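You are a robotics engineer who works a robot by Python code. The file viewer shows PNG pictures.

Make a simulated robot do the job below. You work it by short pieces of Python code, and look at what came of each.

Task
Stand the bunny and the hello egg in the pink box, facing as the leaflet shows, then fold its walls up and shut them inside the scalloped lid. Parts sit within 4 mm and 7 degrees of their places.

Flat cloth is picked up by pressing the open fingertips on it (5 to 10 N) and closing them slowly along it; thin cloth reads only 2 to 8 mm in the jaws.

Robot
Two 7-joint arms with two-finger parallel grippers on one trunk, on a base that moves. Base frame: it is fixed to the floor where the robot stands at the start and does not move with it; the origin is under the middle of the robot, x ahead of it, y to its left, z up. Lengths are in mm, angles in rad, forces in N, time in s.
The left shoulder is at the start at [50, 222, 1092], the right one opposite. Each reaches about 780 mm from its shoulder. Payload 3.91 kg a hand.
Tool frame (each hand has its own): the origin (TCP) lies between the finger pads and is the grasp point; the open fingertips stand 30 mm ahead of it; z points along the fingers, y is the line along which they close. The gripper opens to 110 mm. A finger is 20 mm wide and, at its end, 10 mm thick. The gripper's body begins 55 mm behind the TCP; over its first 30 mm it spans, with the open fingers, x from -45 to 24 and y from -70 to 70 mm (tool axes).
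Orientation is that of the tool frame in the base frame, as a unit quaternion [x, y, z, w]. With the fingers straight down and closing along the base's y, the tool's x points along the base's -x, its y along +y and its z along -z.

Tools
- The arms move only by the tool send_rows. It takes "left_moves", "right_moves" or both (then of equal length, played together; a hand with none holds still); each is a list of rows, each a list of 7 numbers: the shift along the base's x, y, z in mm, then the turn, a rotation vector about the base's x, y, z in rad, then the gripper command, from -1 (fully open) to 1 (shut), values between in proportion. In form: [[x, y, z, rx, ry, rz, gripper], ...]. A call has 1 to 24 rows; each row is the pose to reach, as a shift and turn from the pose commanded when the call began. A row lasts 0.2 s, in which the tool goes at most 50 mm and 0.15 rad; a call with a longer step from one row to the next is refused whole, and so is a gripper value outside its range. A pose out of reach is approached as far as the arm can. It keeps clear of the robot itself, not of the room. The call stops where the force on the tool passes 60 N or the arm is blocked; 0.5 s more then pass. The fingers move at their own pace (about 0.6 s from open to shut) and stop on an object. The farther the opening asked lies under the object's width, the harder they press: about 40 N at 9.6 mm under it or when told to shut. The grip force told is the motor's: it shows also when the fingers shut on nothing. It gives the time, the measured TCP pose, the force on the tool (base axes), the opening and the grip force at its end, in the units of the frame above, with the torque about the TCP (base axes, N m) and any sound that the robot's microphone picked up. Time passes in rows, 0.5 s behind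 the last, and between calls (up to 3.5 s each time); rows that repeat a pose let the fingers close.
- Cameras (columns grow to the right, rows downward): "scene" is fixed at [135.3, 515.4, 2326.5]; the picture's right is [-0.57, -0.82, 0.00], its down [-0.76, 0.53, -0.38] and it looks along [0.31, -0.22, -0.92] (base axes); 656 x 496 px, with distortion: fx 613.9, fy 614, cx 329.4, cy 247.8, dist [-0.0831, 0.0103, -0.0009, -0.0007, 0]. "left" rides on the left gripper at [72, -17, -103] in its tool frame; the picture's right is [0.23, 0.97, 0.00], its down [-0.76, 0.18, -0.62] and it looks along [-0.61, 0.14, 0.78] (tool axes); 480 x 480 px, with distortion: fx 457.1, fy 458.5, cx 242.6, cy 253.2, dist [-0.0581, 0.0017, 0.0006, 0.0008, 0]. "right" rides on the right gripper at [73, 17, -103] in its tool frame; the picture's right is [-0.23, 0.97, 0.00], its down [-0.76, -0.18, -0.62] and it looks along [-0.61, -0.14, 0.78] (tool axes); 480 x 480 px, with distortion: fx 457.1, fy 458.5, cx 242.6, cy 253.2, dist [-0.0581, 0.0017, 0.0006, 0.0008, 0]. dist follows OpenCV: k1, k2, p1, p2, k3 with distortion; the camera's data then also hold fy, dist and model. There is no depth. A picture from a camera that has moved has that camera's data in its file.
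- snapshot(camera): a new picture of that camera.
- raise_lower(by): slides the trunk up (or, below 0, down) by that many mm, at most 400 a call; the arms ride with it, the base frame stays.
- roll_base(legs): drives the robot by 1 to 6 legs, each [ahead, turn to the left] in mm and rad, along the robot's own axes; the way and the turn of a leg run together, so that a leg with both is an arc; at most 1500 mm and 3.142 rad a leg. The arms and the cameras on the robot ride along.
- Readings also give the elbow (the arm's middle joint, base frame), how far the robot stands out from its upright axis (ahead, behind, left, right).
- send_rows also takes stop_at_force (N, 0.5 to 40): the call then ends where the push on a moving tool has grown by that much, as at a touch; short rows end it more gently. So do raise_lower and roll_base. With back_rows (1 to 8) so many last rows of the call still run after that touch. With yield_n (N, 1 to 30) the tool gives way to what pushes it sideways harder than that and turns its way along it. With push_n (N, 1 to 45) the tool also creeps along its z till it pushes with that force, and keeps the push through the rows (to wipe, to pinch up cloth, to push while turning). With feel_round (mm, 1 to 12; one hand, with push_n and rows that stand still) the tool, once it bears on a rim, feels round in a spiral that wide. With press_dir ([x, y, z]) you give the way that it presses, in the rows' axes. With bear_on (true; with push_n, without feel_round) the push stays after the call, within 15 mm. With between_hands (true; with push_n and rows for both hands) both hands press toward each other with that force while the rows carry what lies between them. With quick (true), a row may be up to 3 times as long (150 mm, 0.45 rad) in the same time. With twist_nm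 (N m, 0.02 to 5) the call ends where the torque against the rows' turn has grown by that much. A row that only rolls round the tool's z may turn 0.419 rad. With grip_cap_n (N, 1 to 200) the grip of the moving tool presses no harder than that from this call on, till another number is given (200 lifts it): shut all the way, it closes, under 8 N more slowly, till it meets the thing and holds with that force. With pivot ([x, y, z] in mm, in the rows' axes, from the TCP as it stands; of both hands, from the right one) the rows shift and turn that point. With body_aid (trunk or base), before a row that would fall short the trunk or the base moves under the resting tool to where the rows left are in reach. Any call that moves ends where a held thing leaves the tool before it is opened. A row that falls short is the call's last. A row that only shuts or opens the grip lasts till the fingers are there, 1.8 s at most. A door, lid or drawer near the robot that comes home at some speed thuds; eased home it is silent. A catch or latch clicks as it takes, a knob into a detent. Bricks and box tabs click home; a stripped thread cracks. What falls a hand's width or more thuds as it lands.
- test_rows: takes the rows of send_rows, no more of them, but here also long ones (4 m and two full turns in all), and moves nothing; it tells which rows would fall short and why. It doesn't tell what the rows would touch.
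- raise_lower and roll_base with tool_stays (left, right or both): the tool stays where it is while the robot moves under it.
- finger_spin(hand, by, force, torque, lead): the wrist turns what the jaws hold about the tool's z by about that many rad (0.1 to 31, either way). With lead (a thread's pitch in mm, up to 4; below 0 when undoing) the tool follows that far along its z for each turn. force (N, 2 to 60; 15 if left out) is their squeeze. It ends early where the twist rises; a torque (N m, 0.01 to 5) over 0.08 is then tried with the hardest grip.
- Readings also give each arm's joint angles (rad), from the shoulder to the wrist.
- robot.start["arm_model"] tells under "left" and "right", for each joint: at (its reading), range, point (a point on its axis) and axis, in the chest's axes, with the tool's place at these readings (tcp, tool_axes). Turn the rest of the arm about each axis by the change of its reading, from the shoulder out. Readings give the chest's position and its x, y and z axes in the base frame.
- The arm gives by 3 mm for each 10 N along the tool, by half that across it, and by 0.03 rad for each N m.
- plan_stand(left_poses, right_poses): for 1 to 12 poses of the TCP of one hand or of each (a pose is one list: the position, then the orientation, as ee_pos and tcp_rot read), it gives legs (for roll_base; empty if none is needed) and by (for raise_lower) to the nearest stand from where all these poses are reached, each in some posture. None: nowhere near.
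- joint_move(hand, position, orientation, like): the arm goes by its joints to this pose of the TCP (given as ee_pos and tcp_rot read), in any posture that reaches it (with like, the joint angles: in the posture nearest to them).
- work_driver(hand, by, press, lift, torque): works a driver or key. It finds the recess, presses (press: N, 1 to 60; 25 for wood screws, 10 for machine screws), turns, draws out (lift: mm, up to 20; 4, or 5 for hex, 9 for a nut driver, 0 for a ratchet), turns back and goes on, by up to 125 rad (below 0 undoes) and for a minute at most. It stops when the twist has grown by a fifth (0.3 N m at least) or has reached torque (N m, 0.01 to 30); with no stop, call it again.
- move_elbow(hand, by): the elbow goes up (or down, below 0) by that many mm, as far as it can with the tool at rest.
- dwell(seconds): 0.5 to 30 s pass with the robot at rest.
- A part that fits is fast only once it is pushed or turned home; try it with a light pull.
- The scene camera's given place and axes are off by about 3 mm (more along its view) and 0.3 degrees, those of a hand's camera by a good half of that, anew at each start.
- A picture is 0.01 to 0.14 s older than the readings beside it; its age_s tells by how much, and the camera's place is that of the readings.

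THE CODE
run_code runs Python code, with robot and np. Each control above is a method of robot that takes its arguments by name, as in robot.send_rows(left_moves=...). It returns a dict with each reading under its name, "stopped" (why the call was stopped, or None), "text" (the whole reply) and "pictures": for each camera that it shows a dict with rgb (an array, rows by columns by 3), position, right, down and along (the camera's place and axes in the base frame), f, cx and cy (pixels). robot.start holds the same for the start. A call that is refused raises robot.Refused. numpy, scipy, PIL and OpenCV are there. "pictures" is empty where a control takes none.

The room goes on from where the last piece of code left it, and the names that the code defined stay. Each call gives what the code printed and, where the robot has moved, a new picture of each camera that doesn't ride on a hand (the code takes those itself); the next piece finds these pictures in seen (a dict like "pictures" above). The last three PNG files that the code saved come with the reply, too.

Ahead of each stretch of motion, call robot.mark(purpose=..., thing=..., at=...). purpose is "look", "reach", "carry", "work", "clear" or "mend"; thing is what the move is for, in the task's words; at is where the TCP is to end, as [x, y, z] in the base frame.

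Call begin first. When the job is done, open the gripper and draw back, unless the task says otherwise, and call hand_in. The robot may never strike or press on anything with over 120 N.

Request:
begin()

```text
The code runs in /workdir/runs/start0.
t: 0.0
left_ee_pos: [366.1, 168.9, 1075.6]
left_tcp_rot: [0.0, 1.0, -0.001, -0.001]
left_wrist_force: [0.1, 0.7, 0.3]
left_torque: [-0.02, 0.01, 0.02]
left_gripper_width: 110.2
left_finger_force: 0.1
left_joint angles: [1.728, 0.747, -1.15, 1.937, 1.894, -2.011, 1.288]
left_elbow: [276.0, 410.6, 1137.2]
right_ee_pos: [313.9, -134.6, 1201.7]
right_tcp_rot: [0.0, 1.0, 0.001, 0.0]
right_wrist_force: [-0.4, -0.4, 1.0]
right_torque: [0.0, 0.0, -0.01]
right_gripper_width: 109.9
right_finger_force: 0.1
right_joint angles: [2.262, 0.625, -1.367, 1.742, -0.848, 2.011, -1.794]
right_elbow: [239.5, -379.7, 1258.5]
trunk travel left (down, up): [-334.0, 148.0]
robot x, y, heading: [-0.9, -1.3, -0.001]
stands out: [412.0, 293.0, 479.0, 446.0]
chest position: [-0.6, -1.2, 1090.9]
chest axes: [[1.0, 0.0, 0.0], [0.0, 1.0, 0.0], [0.0, 0.0, 1.0]]
at 0 s; pictures: scene
```

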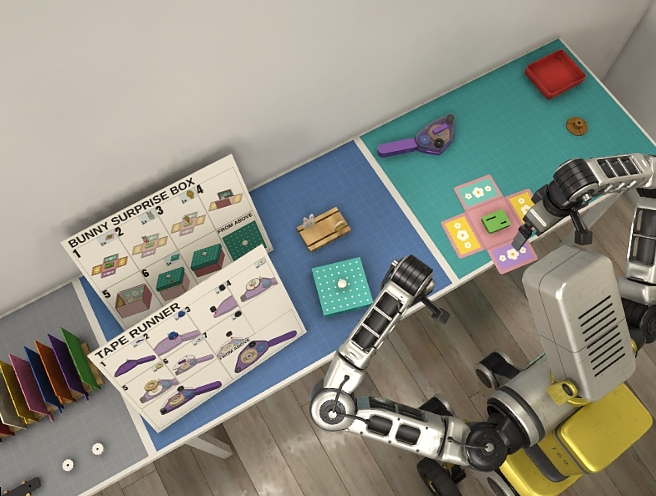

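```python
from PIL import Image
import cv2
print(robot.start.keys())
print(robot.start['text'])
print(robot.start['arm_model'])
def save(p,name,scale=1,crop=None):
    im=Image.fromarray(p['rgb'] if isinstance(p,dict) else p)
    if crop: im=im.crop(crop)
    im=im.resize((int(im.width*scale),int(im.height*scale)),Image.LANCZOS)
    im.save(name)
s=robot.snapshot(camera='scene')['pictures']['scene']
l=robot.snapshot(camera='left')['pictures']['left']
r=robot.snapshot(camera='right')['pictures']['right']
print({k:v for k,v in s.items() if k!='rgb'})
print({k:v for k,v in l.items() if k!='rgb'})
save(s,'a.png',5,(50,140,320,440))
save(l,'l.png',2);save(r,'r.png',2)
```

```text
dict_keys(['stopped', 'text', 't', 'left_ee_pos', 'left_tcp_rot', 'left_wrist_force', 'left_torque', 'left_gripper_width', 'left_finger_force', 'left_joint angles', 'left_elbow', 'right_ee_pos', 'right_tcp_rot', 'right_wrist_force', 'right_torque', 'right_gripper_width', 'right_finger_force', 'right_joint angles', 'right_elbow', 'trunk travel left (down, up)', 'robot x, y, heading', 'stands out', 'chest position', 'chest axes', 'pictures', 'arm_model'])
t: 0.0
left_ee_pos: [366.1, 168.9, 1075.6]
left_tcp_rot: [0.0, 1.0, -0.001, -0.001]
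left_wrist_force: [0.1, 0.7, 0.3]
left_torque: [-0.02, 0.01, 0.02]
left_gripper_width: 110.2
left_finger_force: 0.1
left_joint angles: [1.728, 0.747, -1.15, 1.937, 1.894, -2.011, 1.288]
left_elbow: [276.0, 410.6, 1137.2]
right_ee_pos: [313.9, -134.6, 1201.7]
right_tcp_rot: [0.0, 1.0, 0.001, 0.0]
right_wrist_force: [-0.4, -0.4, 1.0]
right_torque: [0.0, 0.0, -0.01]
right_gripper_width: 109.9
right_finger_force: 0.1
right_joint angles: [2.262, 0.625, -1.367, 1.742, -0.848, 2.011, -1.794]
right_elbow: [239.5, -379.7, 1258.5]
trunk travel left (down, up): [-334.0, 148.0]
robot x, y, heading: [-0.9, -1.3, -0.001]
stands out: [412.0, 293.0, 479.0, 446.0]
chest position: [-0.6, -1.2, 1090.9]
chest axes: [[1.0, 0.0, 0.0], [0.0, 1.0, 0.0], [0.0, 0.0, 1.0]]
{'left': {'at': [1.72823, 0.74648, -1.15052, 1.93766, 1.89403, -2.0101, 1.28893], 'range': [[-1.15192, 2.96706], [-0.40143, 2.56563], [-2.56563, 2.56563], [0.03491, 2.51327], [-2.86234, 2.86234], [-2.00713, 2.00713], [-3.00197, 3.00197]], 'point': [[50.0, 157.8, 0.0], [50.0, 222.2, 0.0], [114.7, 282.9, 10.3], [276.7, 410.9, 44.3], [317.4, 338.7, 89.2], [366.7, 168.5, 172.6], [366.7, 168.4, 117.6]], 'axis': [[0.0, -1.0, 0.0], [-0.1568, 0.0, 0.9876], [-0.725, -0.6791, -0.1151], [0.4168, -0.2995, -0.8583], [-0.2518, 0.8692, -0.4256], [-0.9606, -0.278, 0.0007], [0.0006, 0.0005, 1.0]], 'slides': [False, False, False, False, False, False, False], 'tcp': [366.6, 168.4, -17.4], 'tool_axes': [[-1.0, 0.0003, 0.0006], [0.0003, 1.0, -0.0005], [-0.0006, -0.0005, -1.0]]}, 'right': {'at': [2.2616, 0.6243, -1.36659, 1.74131, -0.84771, 2.00992, -1.79437], 'range': [[-1.15192, 2.96706], [-0.40143, 2.56563], [-2.56563, 2.56563], [0.03491, 2.51327], [-2.86234, 2.86234], [-2.00713, 2.00713], [-3.00197, 3.00197]], 'point': [[50.0, -157.8, 0.0], [50.0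, -222.2, 0.0], [105.8, -274.4, 46.2], [242.3, -380.3, 164.3], [274.3, -307.8, 215.5], [313.7, -135.1, 298.9], [313.6, -135.0, 243.9]], 'axis': [[0.0, -1.0, 0.0], [0.6372, 0.0, -0.7707], [0.6253, -0.5845, 0.517], [-0.7153, -0.1646, 0.6791], [0.2013, 0.8821, 0.4258], [-0.9751, 0.222, 0.0012], [-0.001, 0.0009, -1.0]], 'slides': [False, False, False, False, False, False, False], 'tcp': [313.5, -134.9, 108.9], 'tool_axes': [[-1.0, 0.0003, 0.001], [0.0003, 1.0, 0.0009], [-0.001, 0.0009, -1.0]]}}
{'position': array([ 135.3,  515.4, 2326.5]), 'right': array([-0.57  , -0.8217,  0.    ]), 'down': array([-0.7597,  0.527 , -0.3809]), 'along': array([ 0.313 , -0.2171, -0.9246]), 'f': 613.9, 'cx': 329.4, 'cy': 247.8, 'fy': 614.0, 'dist': array([-0.0831,  0.0103, -0.0009, -0.0007,  0.    ]), 'model': 'radial', 'age_s': 0.022}
{'position': array([ 294.6,  151.6, 1178. ]), 'right': array([-2.270e-01,  9.739e-01,  3.000e-04]), 'down': array([0.7621, 0.1773, 0.6227]), 'along': array([ 0.6064,  0.1415, -0.7825]), 'f': 457.1, 'cx': 242.6, 'cy': 253.2, 'fy': 458.5, 'dist': array([-0.0581,  0.0017,  0.0006,  0.0008,  0.    ]), 'model': 'radial', 'age_s': 0.021}
at 0 s; pictures: a.png, l.png, r.png
```

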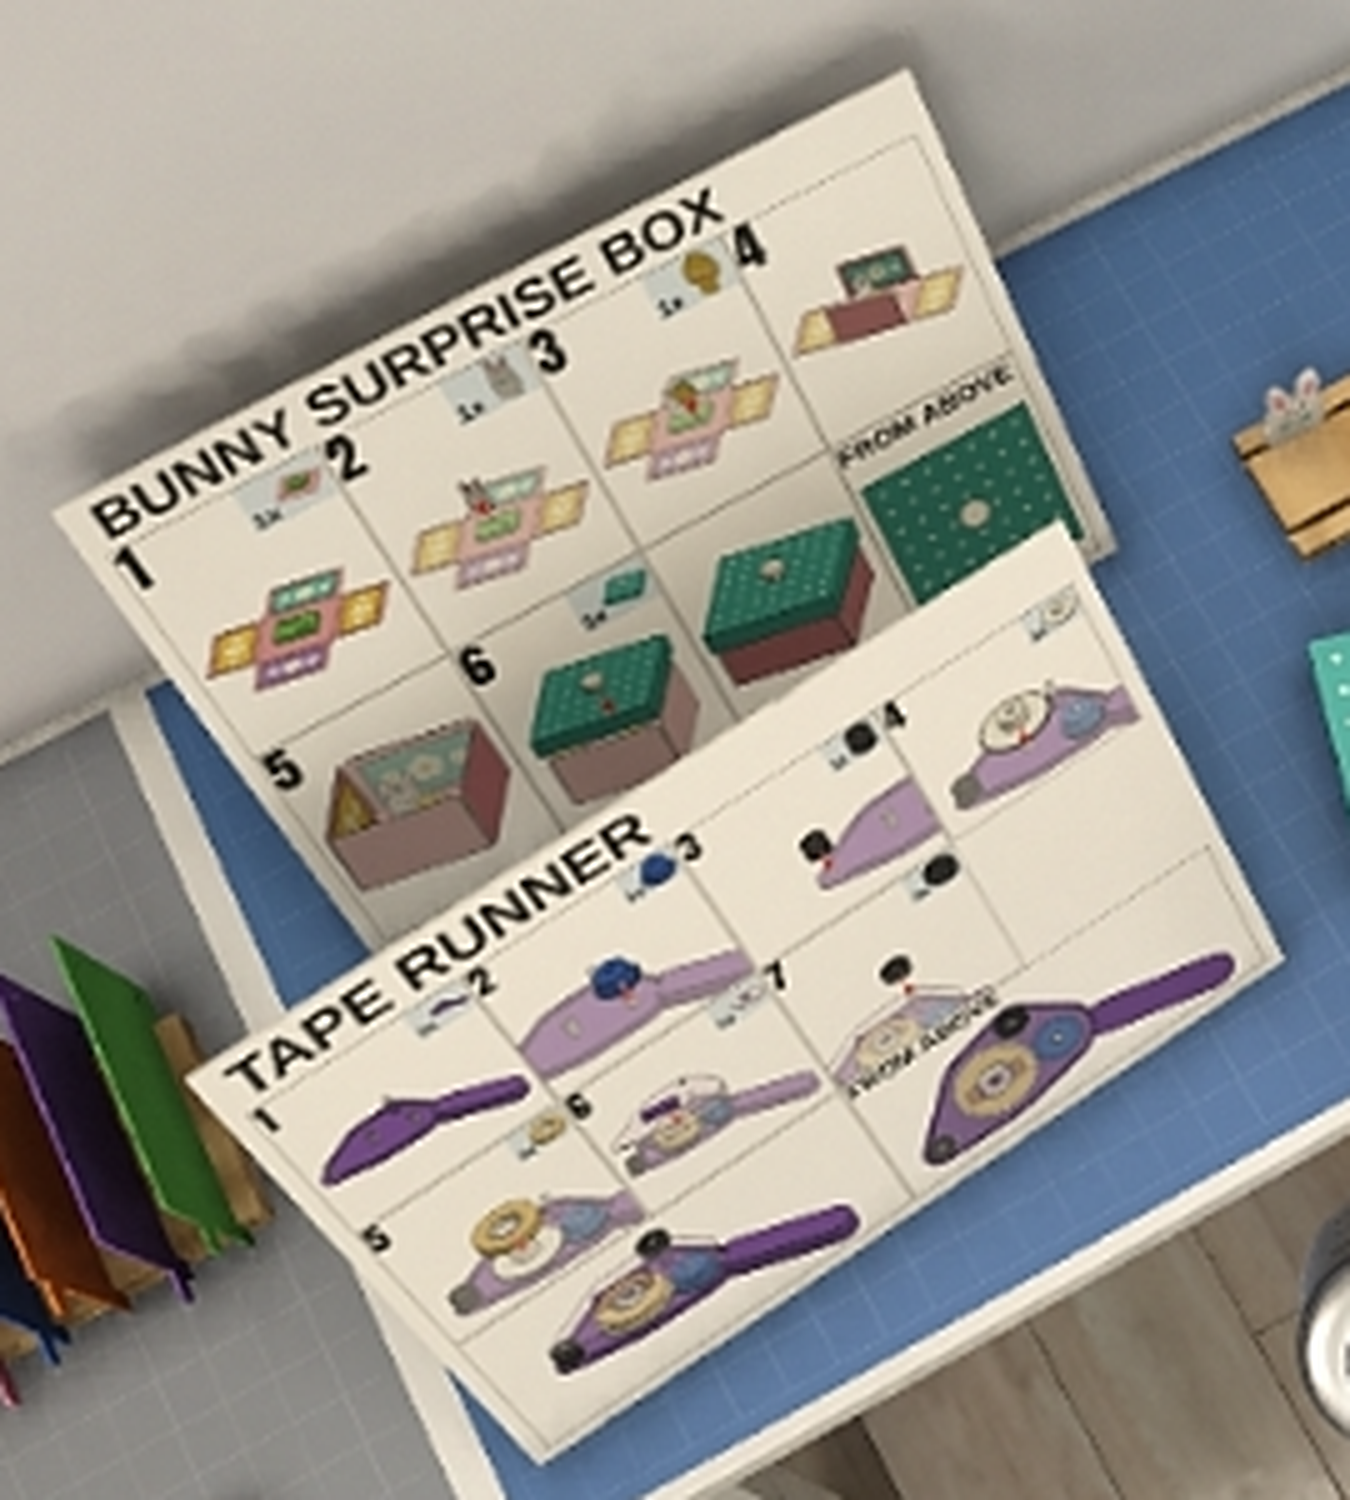

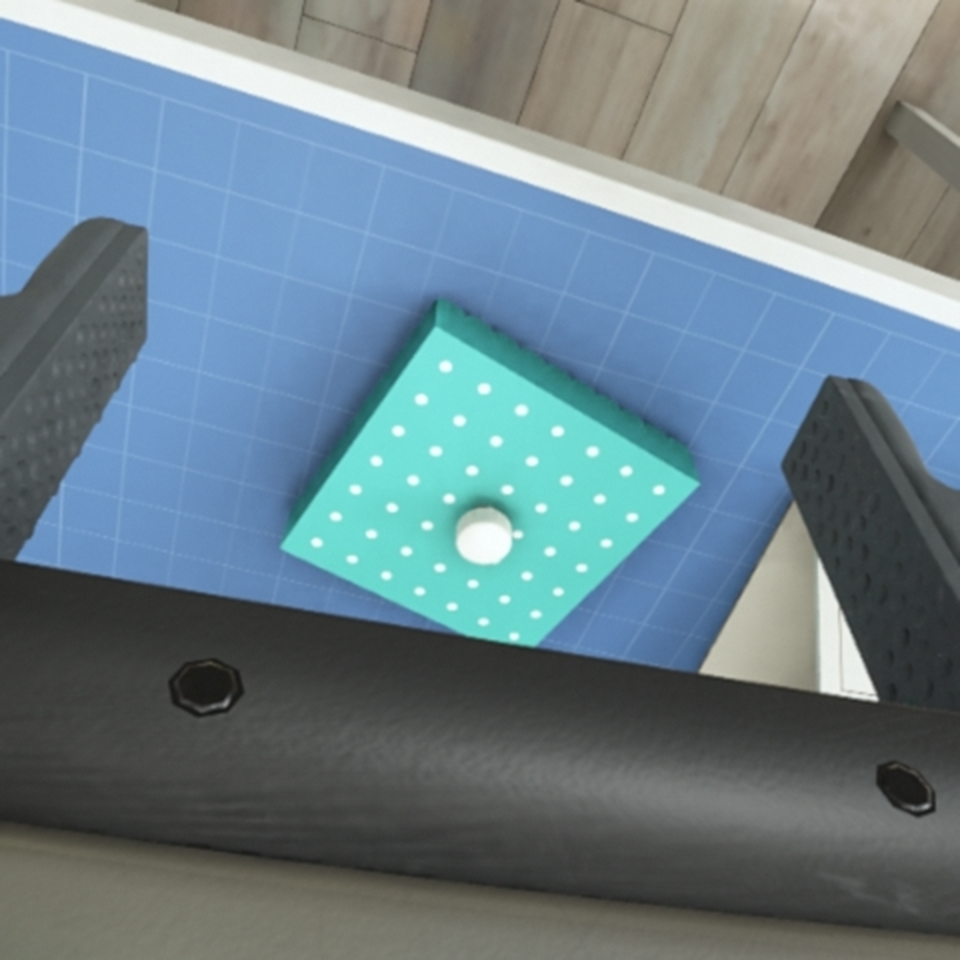

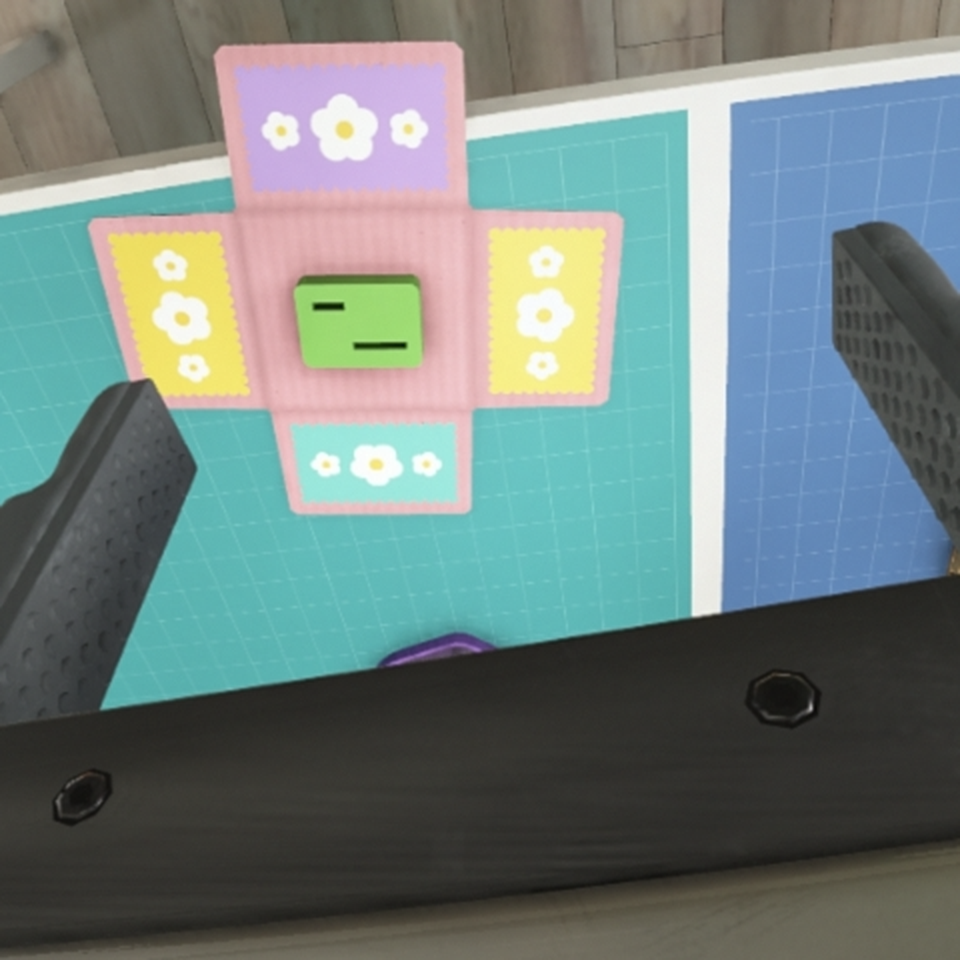

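```python
from scipy.spatial.transform import Rotation as Rot
def avg(cam,n=6):
    ps=[robot.snapshot(camera=cam)['pictures'][cam] for _ in range(n)]
    p=dict(ps[-1]); p['rgb']=np.mean([q['rgb'].astype(float) for q in ps],0).round().astype(np.uint8); return p
def Kof(p): return np.array([[p['f'],0,p['cx']],[0,p['fy'],p['cy']],[0,0,1.]])
def Rof(p): return np.array([p['right'],p['down'],p['along']]).T
def ray(p,uv):
    x=cv2.undistortPoints(np.array([[uv]],float),Kof(p),np.array(p['dist'],float))[0,0]
    d=Rof(p)@np.array([x[0],x[1],1]); return np.array(p['position'],float),d/np.linalg.norm(d)
def onz(p,uv,z):
    o,d=ray(p,uv); return o+d*(z-o[2])/d[2]
def proj(p,X):
    X=np.atleast_2d(np.array(X,float)); c=(X-p['position'])@np.linalg.inv(Rof(p)).T
    return cv2.projectPoints(c,np.zeros(3),np.zeros(3),Kof(p),np.array(p['dist'],float))[0][:,0]
def tri(obs):
    A=np.zeros((3,3));b=np.zeros(3);rs=[ray(p,uv) for p,uv in obs]
    for o,d in rs:
        M=np.eye(3)-np.outer(d,d);A+=M;b+=M@o
    X=np.linalg.solve(A,b)
    return X,[float(np.linalg.norm(np.cross(X-o,d))) for o,d in rs]
s0=avg('scene',10); l0=avg('left'); r0=avg('right')
save(s0,'a.png',10,(280,195,390,325))
save(s0,'b.png',10,(430,165,550,285))
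save(s0,'c.png',10,(85,165,255,290))
```

```text
at 0 s; pictures: a.png, b.png, c.png
```

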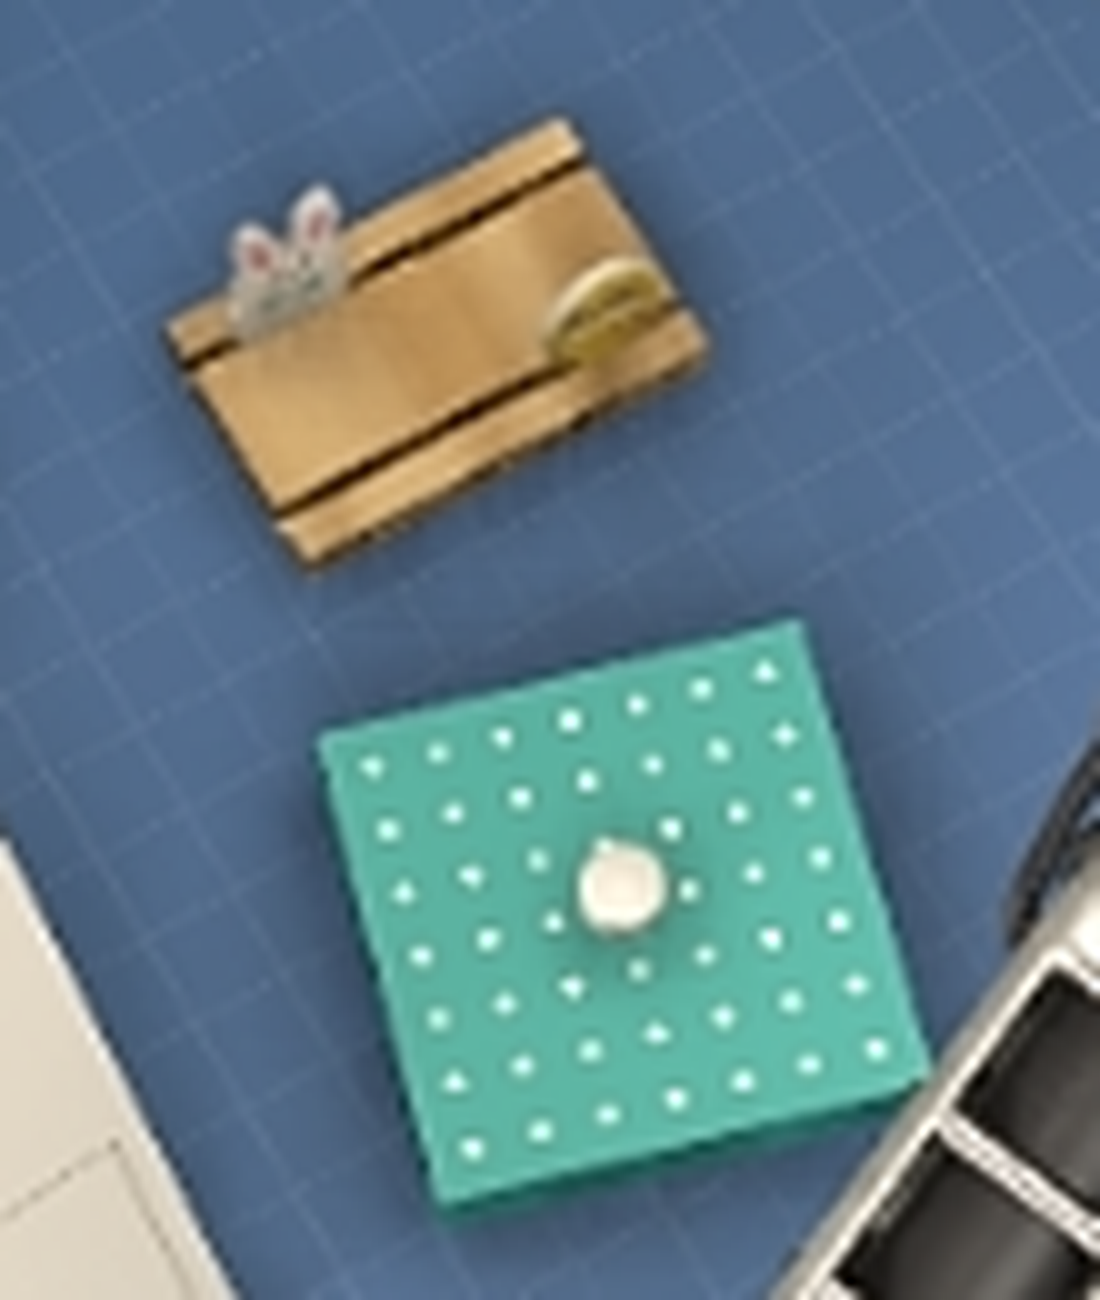

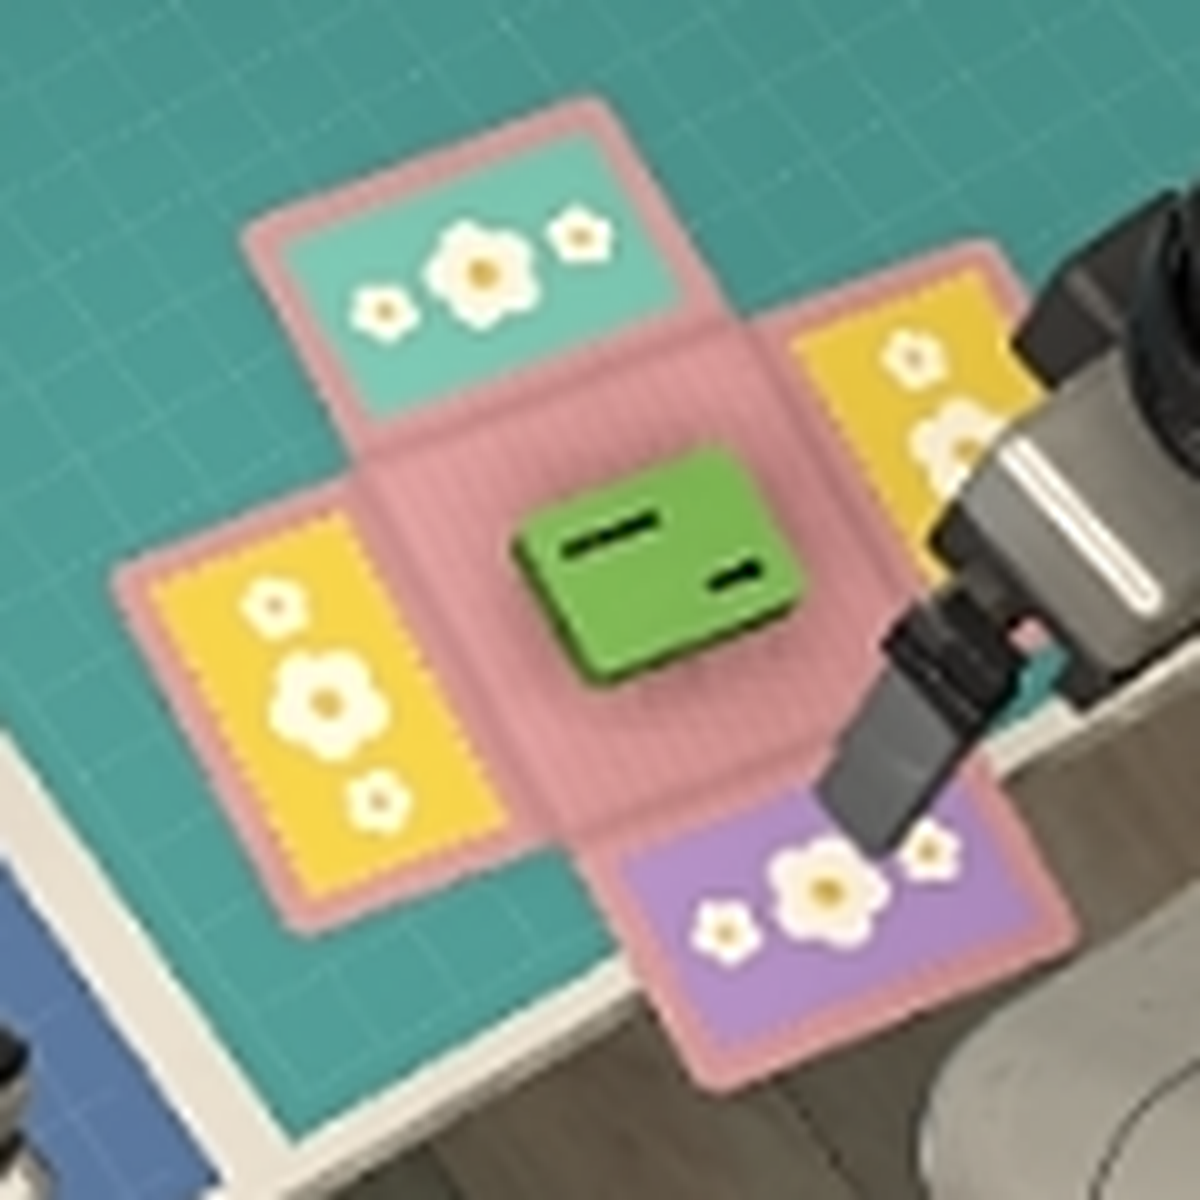

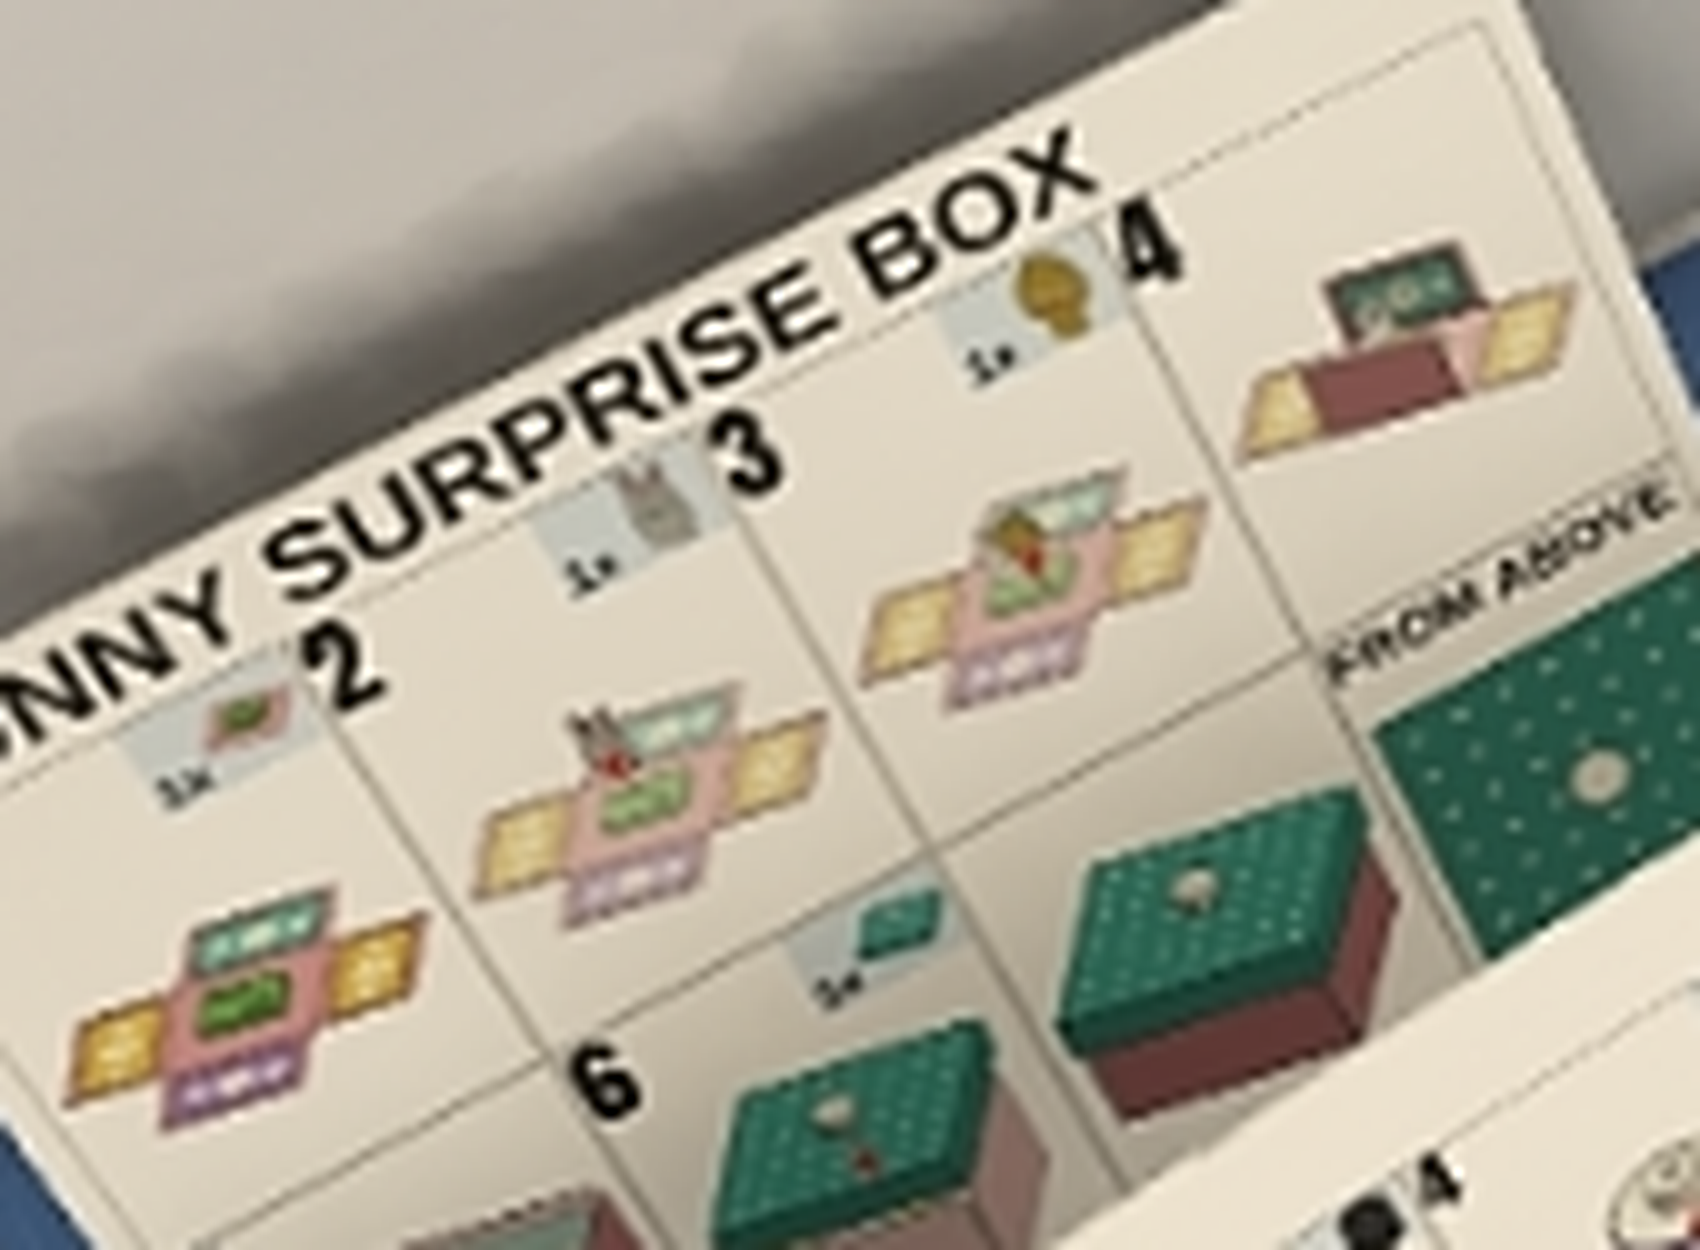

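```python
np.set_printoptions(precision=2,suppress=True,linewidth=150)
def U(u,v,sc,o=(0,0)): return (o[0]+(u+.5)/sc-.5,o[1]+(v+.5)/sc-.5)
B=lambda u,v:U(u,v,10,(430,165)); A=lambda u,v:U(u,v,10,(280,195)); H=lambda u,v:U(u,v,2)
pts={'purple c':(B(828,891),H(344,129)),'purple l':(B(726,932),H(408,129)),'purple r':(B(929,851),H(281,131)),
'yl c':(B(327,703),H(544,315)),'yl near':(B(378,801),H(545,262)),'yl far':(B(275,606),H(541,365)),
'teal c':(B(483,273),H(376,464)),'teal l':(B(385,311),H(427,464)),'teal r':(B(581,236),H(326,465)),
'yr c':(B(966,449),H(182,318)),'yr far':(B(914,358),H(193,368)),
'long':(B(611,535),H(380,345.5)),'short':(B(736,577),H(328.5,306)),
'cFL':(B(358,470),H(474,409)),'cFR':(B(748,322),H(268,410)),'cNL':(B(568,842),H(469,209)),
'mat':(B(295,1143),H(688,111))}
for k,(a,b) in pts.items(): print(k,*tri([(s0,a),(r0,b)]))
pts={'knob':(A(622,886),H(484,540)),'FR':(A(800,620),H(280,547)),'NL':(A(440,1203),H(700,483)),'NR':(A(932,1080),H(436,327)),'d1':(A(876,1048),H(445,366)),'d2':(A(472,1147),H(658,490)),'d3':(A(372,767),H(514,636)),'d4':(A(766,671),H(317,542))}
for k,(a,b) in pts.items(): print(k,*tri([(s0,a),(l0,b)]))
save(r0,'a.png',5,(30,10,330,270))
save(l0,'b.png',6,(125,135,365,335))
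```

```text
purple c [ 349.87 -212.96  854.42] [1.5345322690849865, 1.5345322690849628]
purple l [ 356.63 -183.    855.19] [1.7386663323599616, 1.7386663323597984]
purple r [ 343.27 -242.46  854.74] [1.8005473219380135, 1.8005473219380714]
yl c [ 465.63 -137.67  858.45] [2.0308829585559205, 2.03088295855576]
yl near [ 436.97 -131.65  856.47] [2.071109312379376, 2.071109312379558]
yl far [ 495.42 -144.81  857.74] [2.3234706176390665, 2.3234706176390953]
teal c [ 538.47 -253.53  860.04] [2.0320737032153864, 2.032073703215276]
teal l [ 544.61 -223.54  861.07] [2.0719703217056455, 2.071970321705739]
teal r [ 531.39 -282.32  861.52] [2.106076658257143, 2.106076658257116]
yr c [ 423.98 -328.81  856.34] [1.5714107035743816, 1.5714107035744123]
yr far [ 451.32 -332.54  862.14] [1.934265787270624, 1.9342657872706222]
long [ 456.78 -225.05  871.58] [2.0538171891410615, 2.05381718914076]
short [ 428.49 -244.21  871.97] [2.01904345069396, 2.0190434506941317]
cFL [ 512.46 -186.9   861.83] [2.4811562542228986, 2.481156254222854]
cFR [ 484.44 -300.1   866.21] [2.009133711083154, 2.009133711083355]
cNL [ 398.78 -162.89  861.52] [2.1646906957823164, 2.16469069578241]
mat [376.32 -52.31 859.04] [2.514795798345861, 2.5147957983459204]
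knob [525.54 206.88 899.01] [2.3313439785196617, 2.3313439785195302]
FR [560.67 126.21 885.99] [2.041955420466399, 2.0419554204664068]
NL [488.88 287.51 883.41] [2.3978990204377633, 2.3978990204376864]
NR [445.16 170.43 883.91] [2.1753979008069853, 2.1753979008069115]
d1 [459.63 176.83 884.31] [2.312490191981648, 2.3124901919817344]
d2 [496.43 272.64 882.7 ] [2.6536042106158133, 2.6536042106157733]
d3 [591.16 236.63 884.22] [2.6991105472172023, 2.6991105472172148]
d4 [554.66 141.18 885.42] [2.069182885801948, 2.0691828858019874]
at 0 s; pictures: a.png, b.png
```

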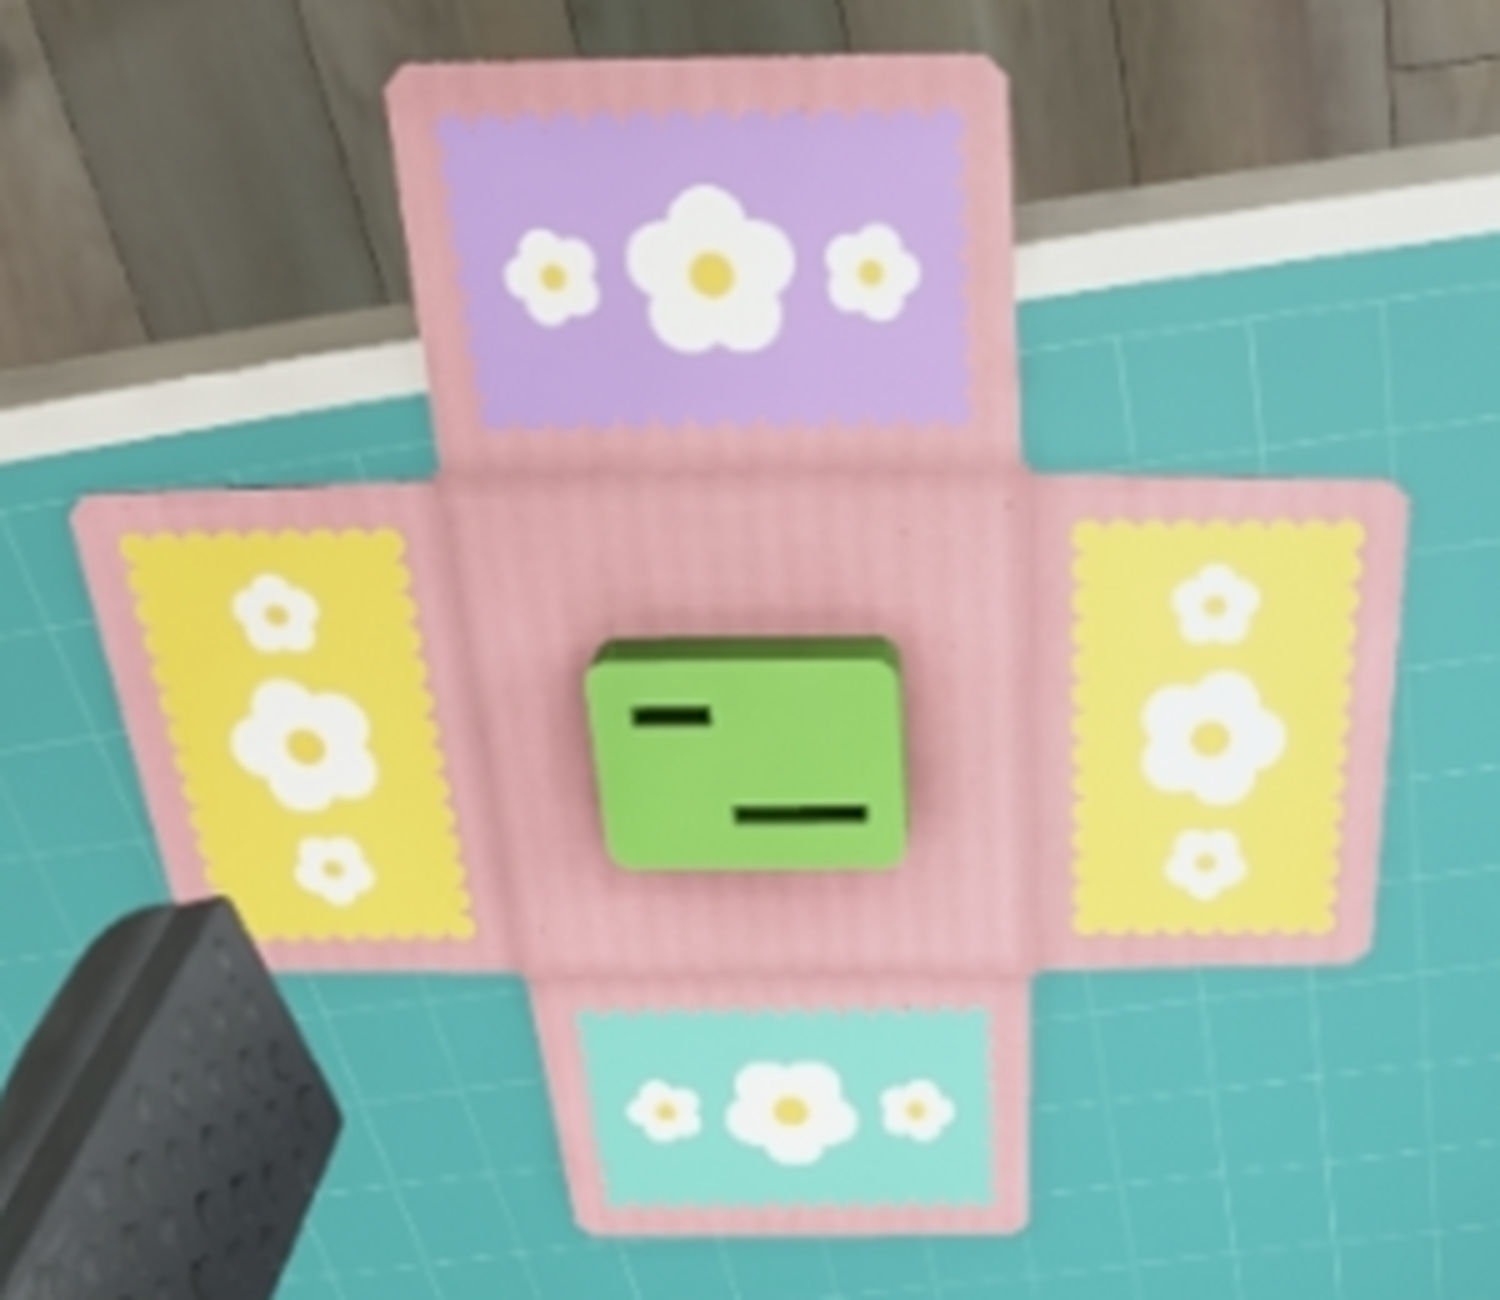

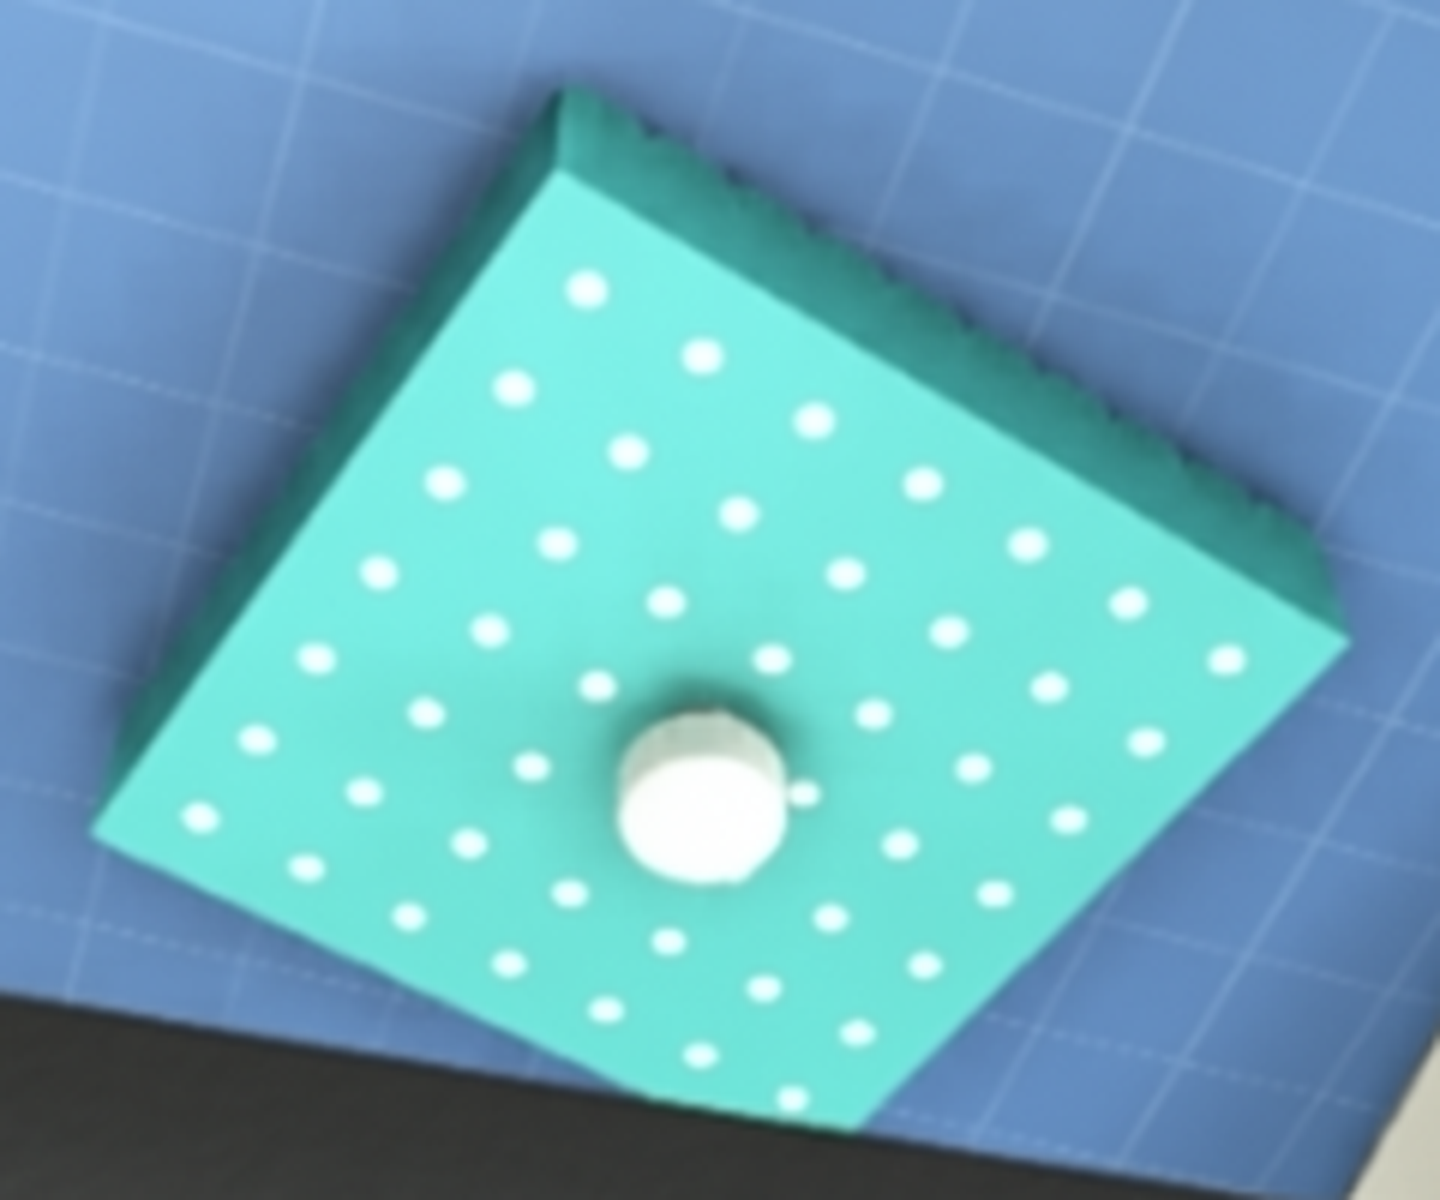

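```python
for k,uv in {'rackFL':A(165,325),'rackFR':A(562,117),'rackNR':A(712,345),'rackNL':A(310,565),'farslotL':A(185,368),'farslotR':A(585,160),'nearslotL':A(277,518),'nearslotR':A(680,305),'bunnyL':A(240,342),'bunnyR':A(348,287),'egg':A(600,350)}.items(): print(k,onz(s0,uv,870))
for uv in [(80,494),(160,458),(310,375),(450,292),(490,270),(640,158),(560,38),(360,138),(78,278)]: print(uv,onz(s0,uv,858))
L=lambda u,v:U(u,v,5,(50,140))
for uv in [L(540,1465),L(1283,960),L(1115,550)]: print(onz(s0,uv,860))
for z in (950,1000,1050,1100): print(z,onz(s0,L(1062,520),z),onz(s0,L(185,1078),z),onz(s0,L(908,68),z),onz(s0,L(52,512),z))
src=np.float32([L(52,512),L(908,68),L(1115,550),L(385,985)]);dst=np.float32([[0,0],[2000,0],[2000,1300],[0,1300]])
M=cv2.getPerspectiveTransform(src,dst);w=cv2.warpPerspective(s0['rgb'],M,(2000,1300),flags=cv2.INTER_LANCZOS4);save(w,'a.png')
save(s0,'b.png',4,(290,130,656,496))
```

```text
rackFL [725.82 211.45 870.  ]
rackFR [716.27  92.01 870.  ]
rackNR [640.03  97.77 870.  ]
rackNL [648.48 218.2  870.  ]
farslotL [712.66 213.95 870.  ]
farslotR [702.5   94.26 870.  ]
nearslotL [664.1  217.86 870.  ]
nearslotR [654.07  98.   870.  ]
bunnyL [710.66 198.1  870.  ]
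bunnyR [707.65 166.19 870.  ]
egg [655.46 122.52 870.  ]
(80, 494) [457.68 981.63 858.  ]
(160, 458) [424.58 788.81 858.  ]
(310, 375) [388.41 396.29 858.  ]
(450, 292) [359.87 -10.67 858.  ]
(490, 270) [ 346.9 -132.8  858. ]
(640, 158) [ 357.15 -706.51  858.  ]
(560, 38) [ 801.55 -813.87  858.  ]
(360, 138) [856.74 -89.37 858.  ]
(78, 278) [931.43 749.36 858.  ]
[477.17 764.87 860.  ]
[481.67 344.33 860.  ]
[711.2  294.43 860.  ]
950 [703.85 320.69 950.  ] [699.57 801.95 950.  ] [965.16 250.38 950.  ] [993.37 730.73 950.  ]
1000 [ 683.2   327.76 1000.  ] [ 679.07  791.54 1000.  ] [ 935.02  260.01 1000.  ] [ 962.2   722.91 1000.  ]
1050 [ 662.54  334.84 1050.  ] [ 658.57  781.13 1050.  ] [ 904.88  269.63 1050.  ] [ 931.03  715.08 1050.  ]
1100 [ 641.89  341.91 1100.  ] [ 638.08  770.72 1100.  ] [ 874.73  279.26 1100.  ] [ 899.86  707.26 1100.  ]
at 0 s; pictures: a.png, b.png
```

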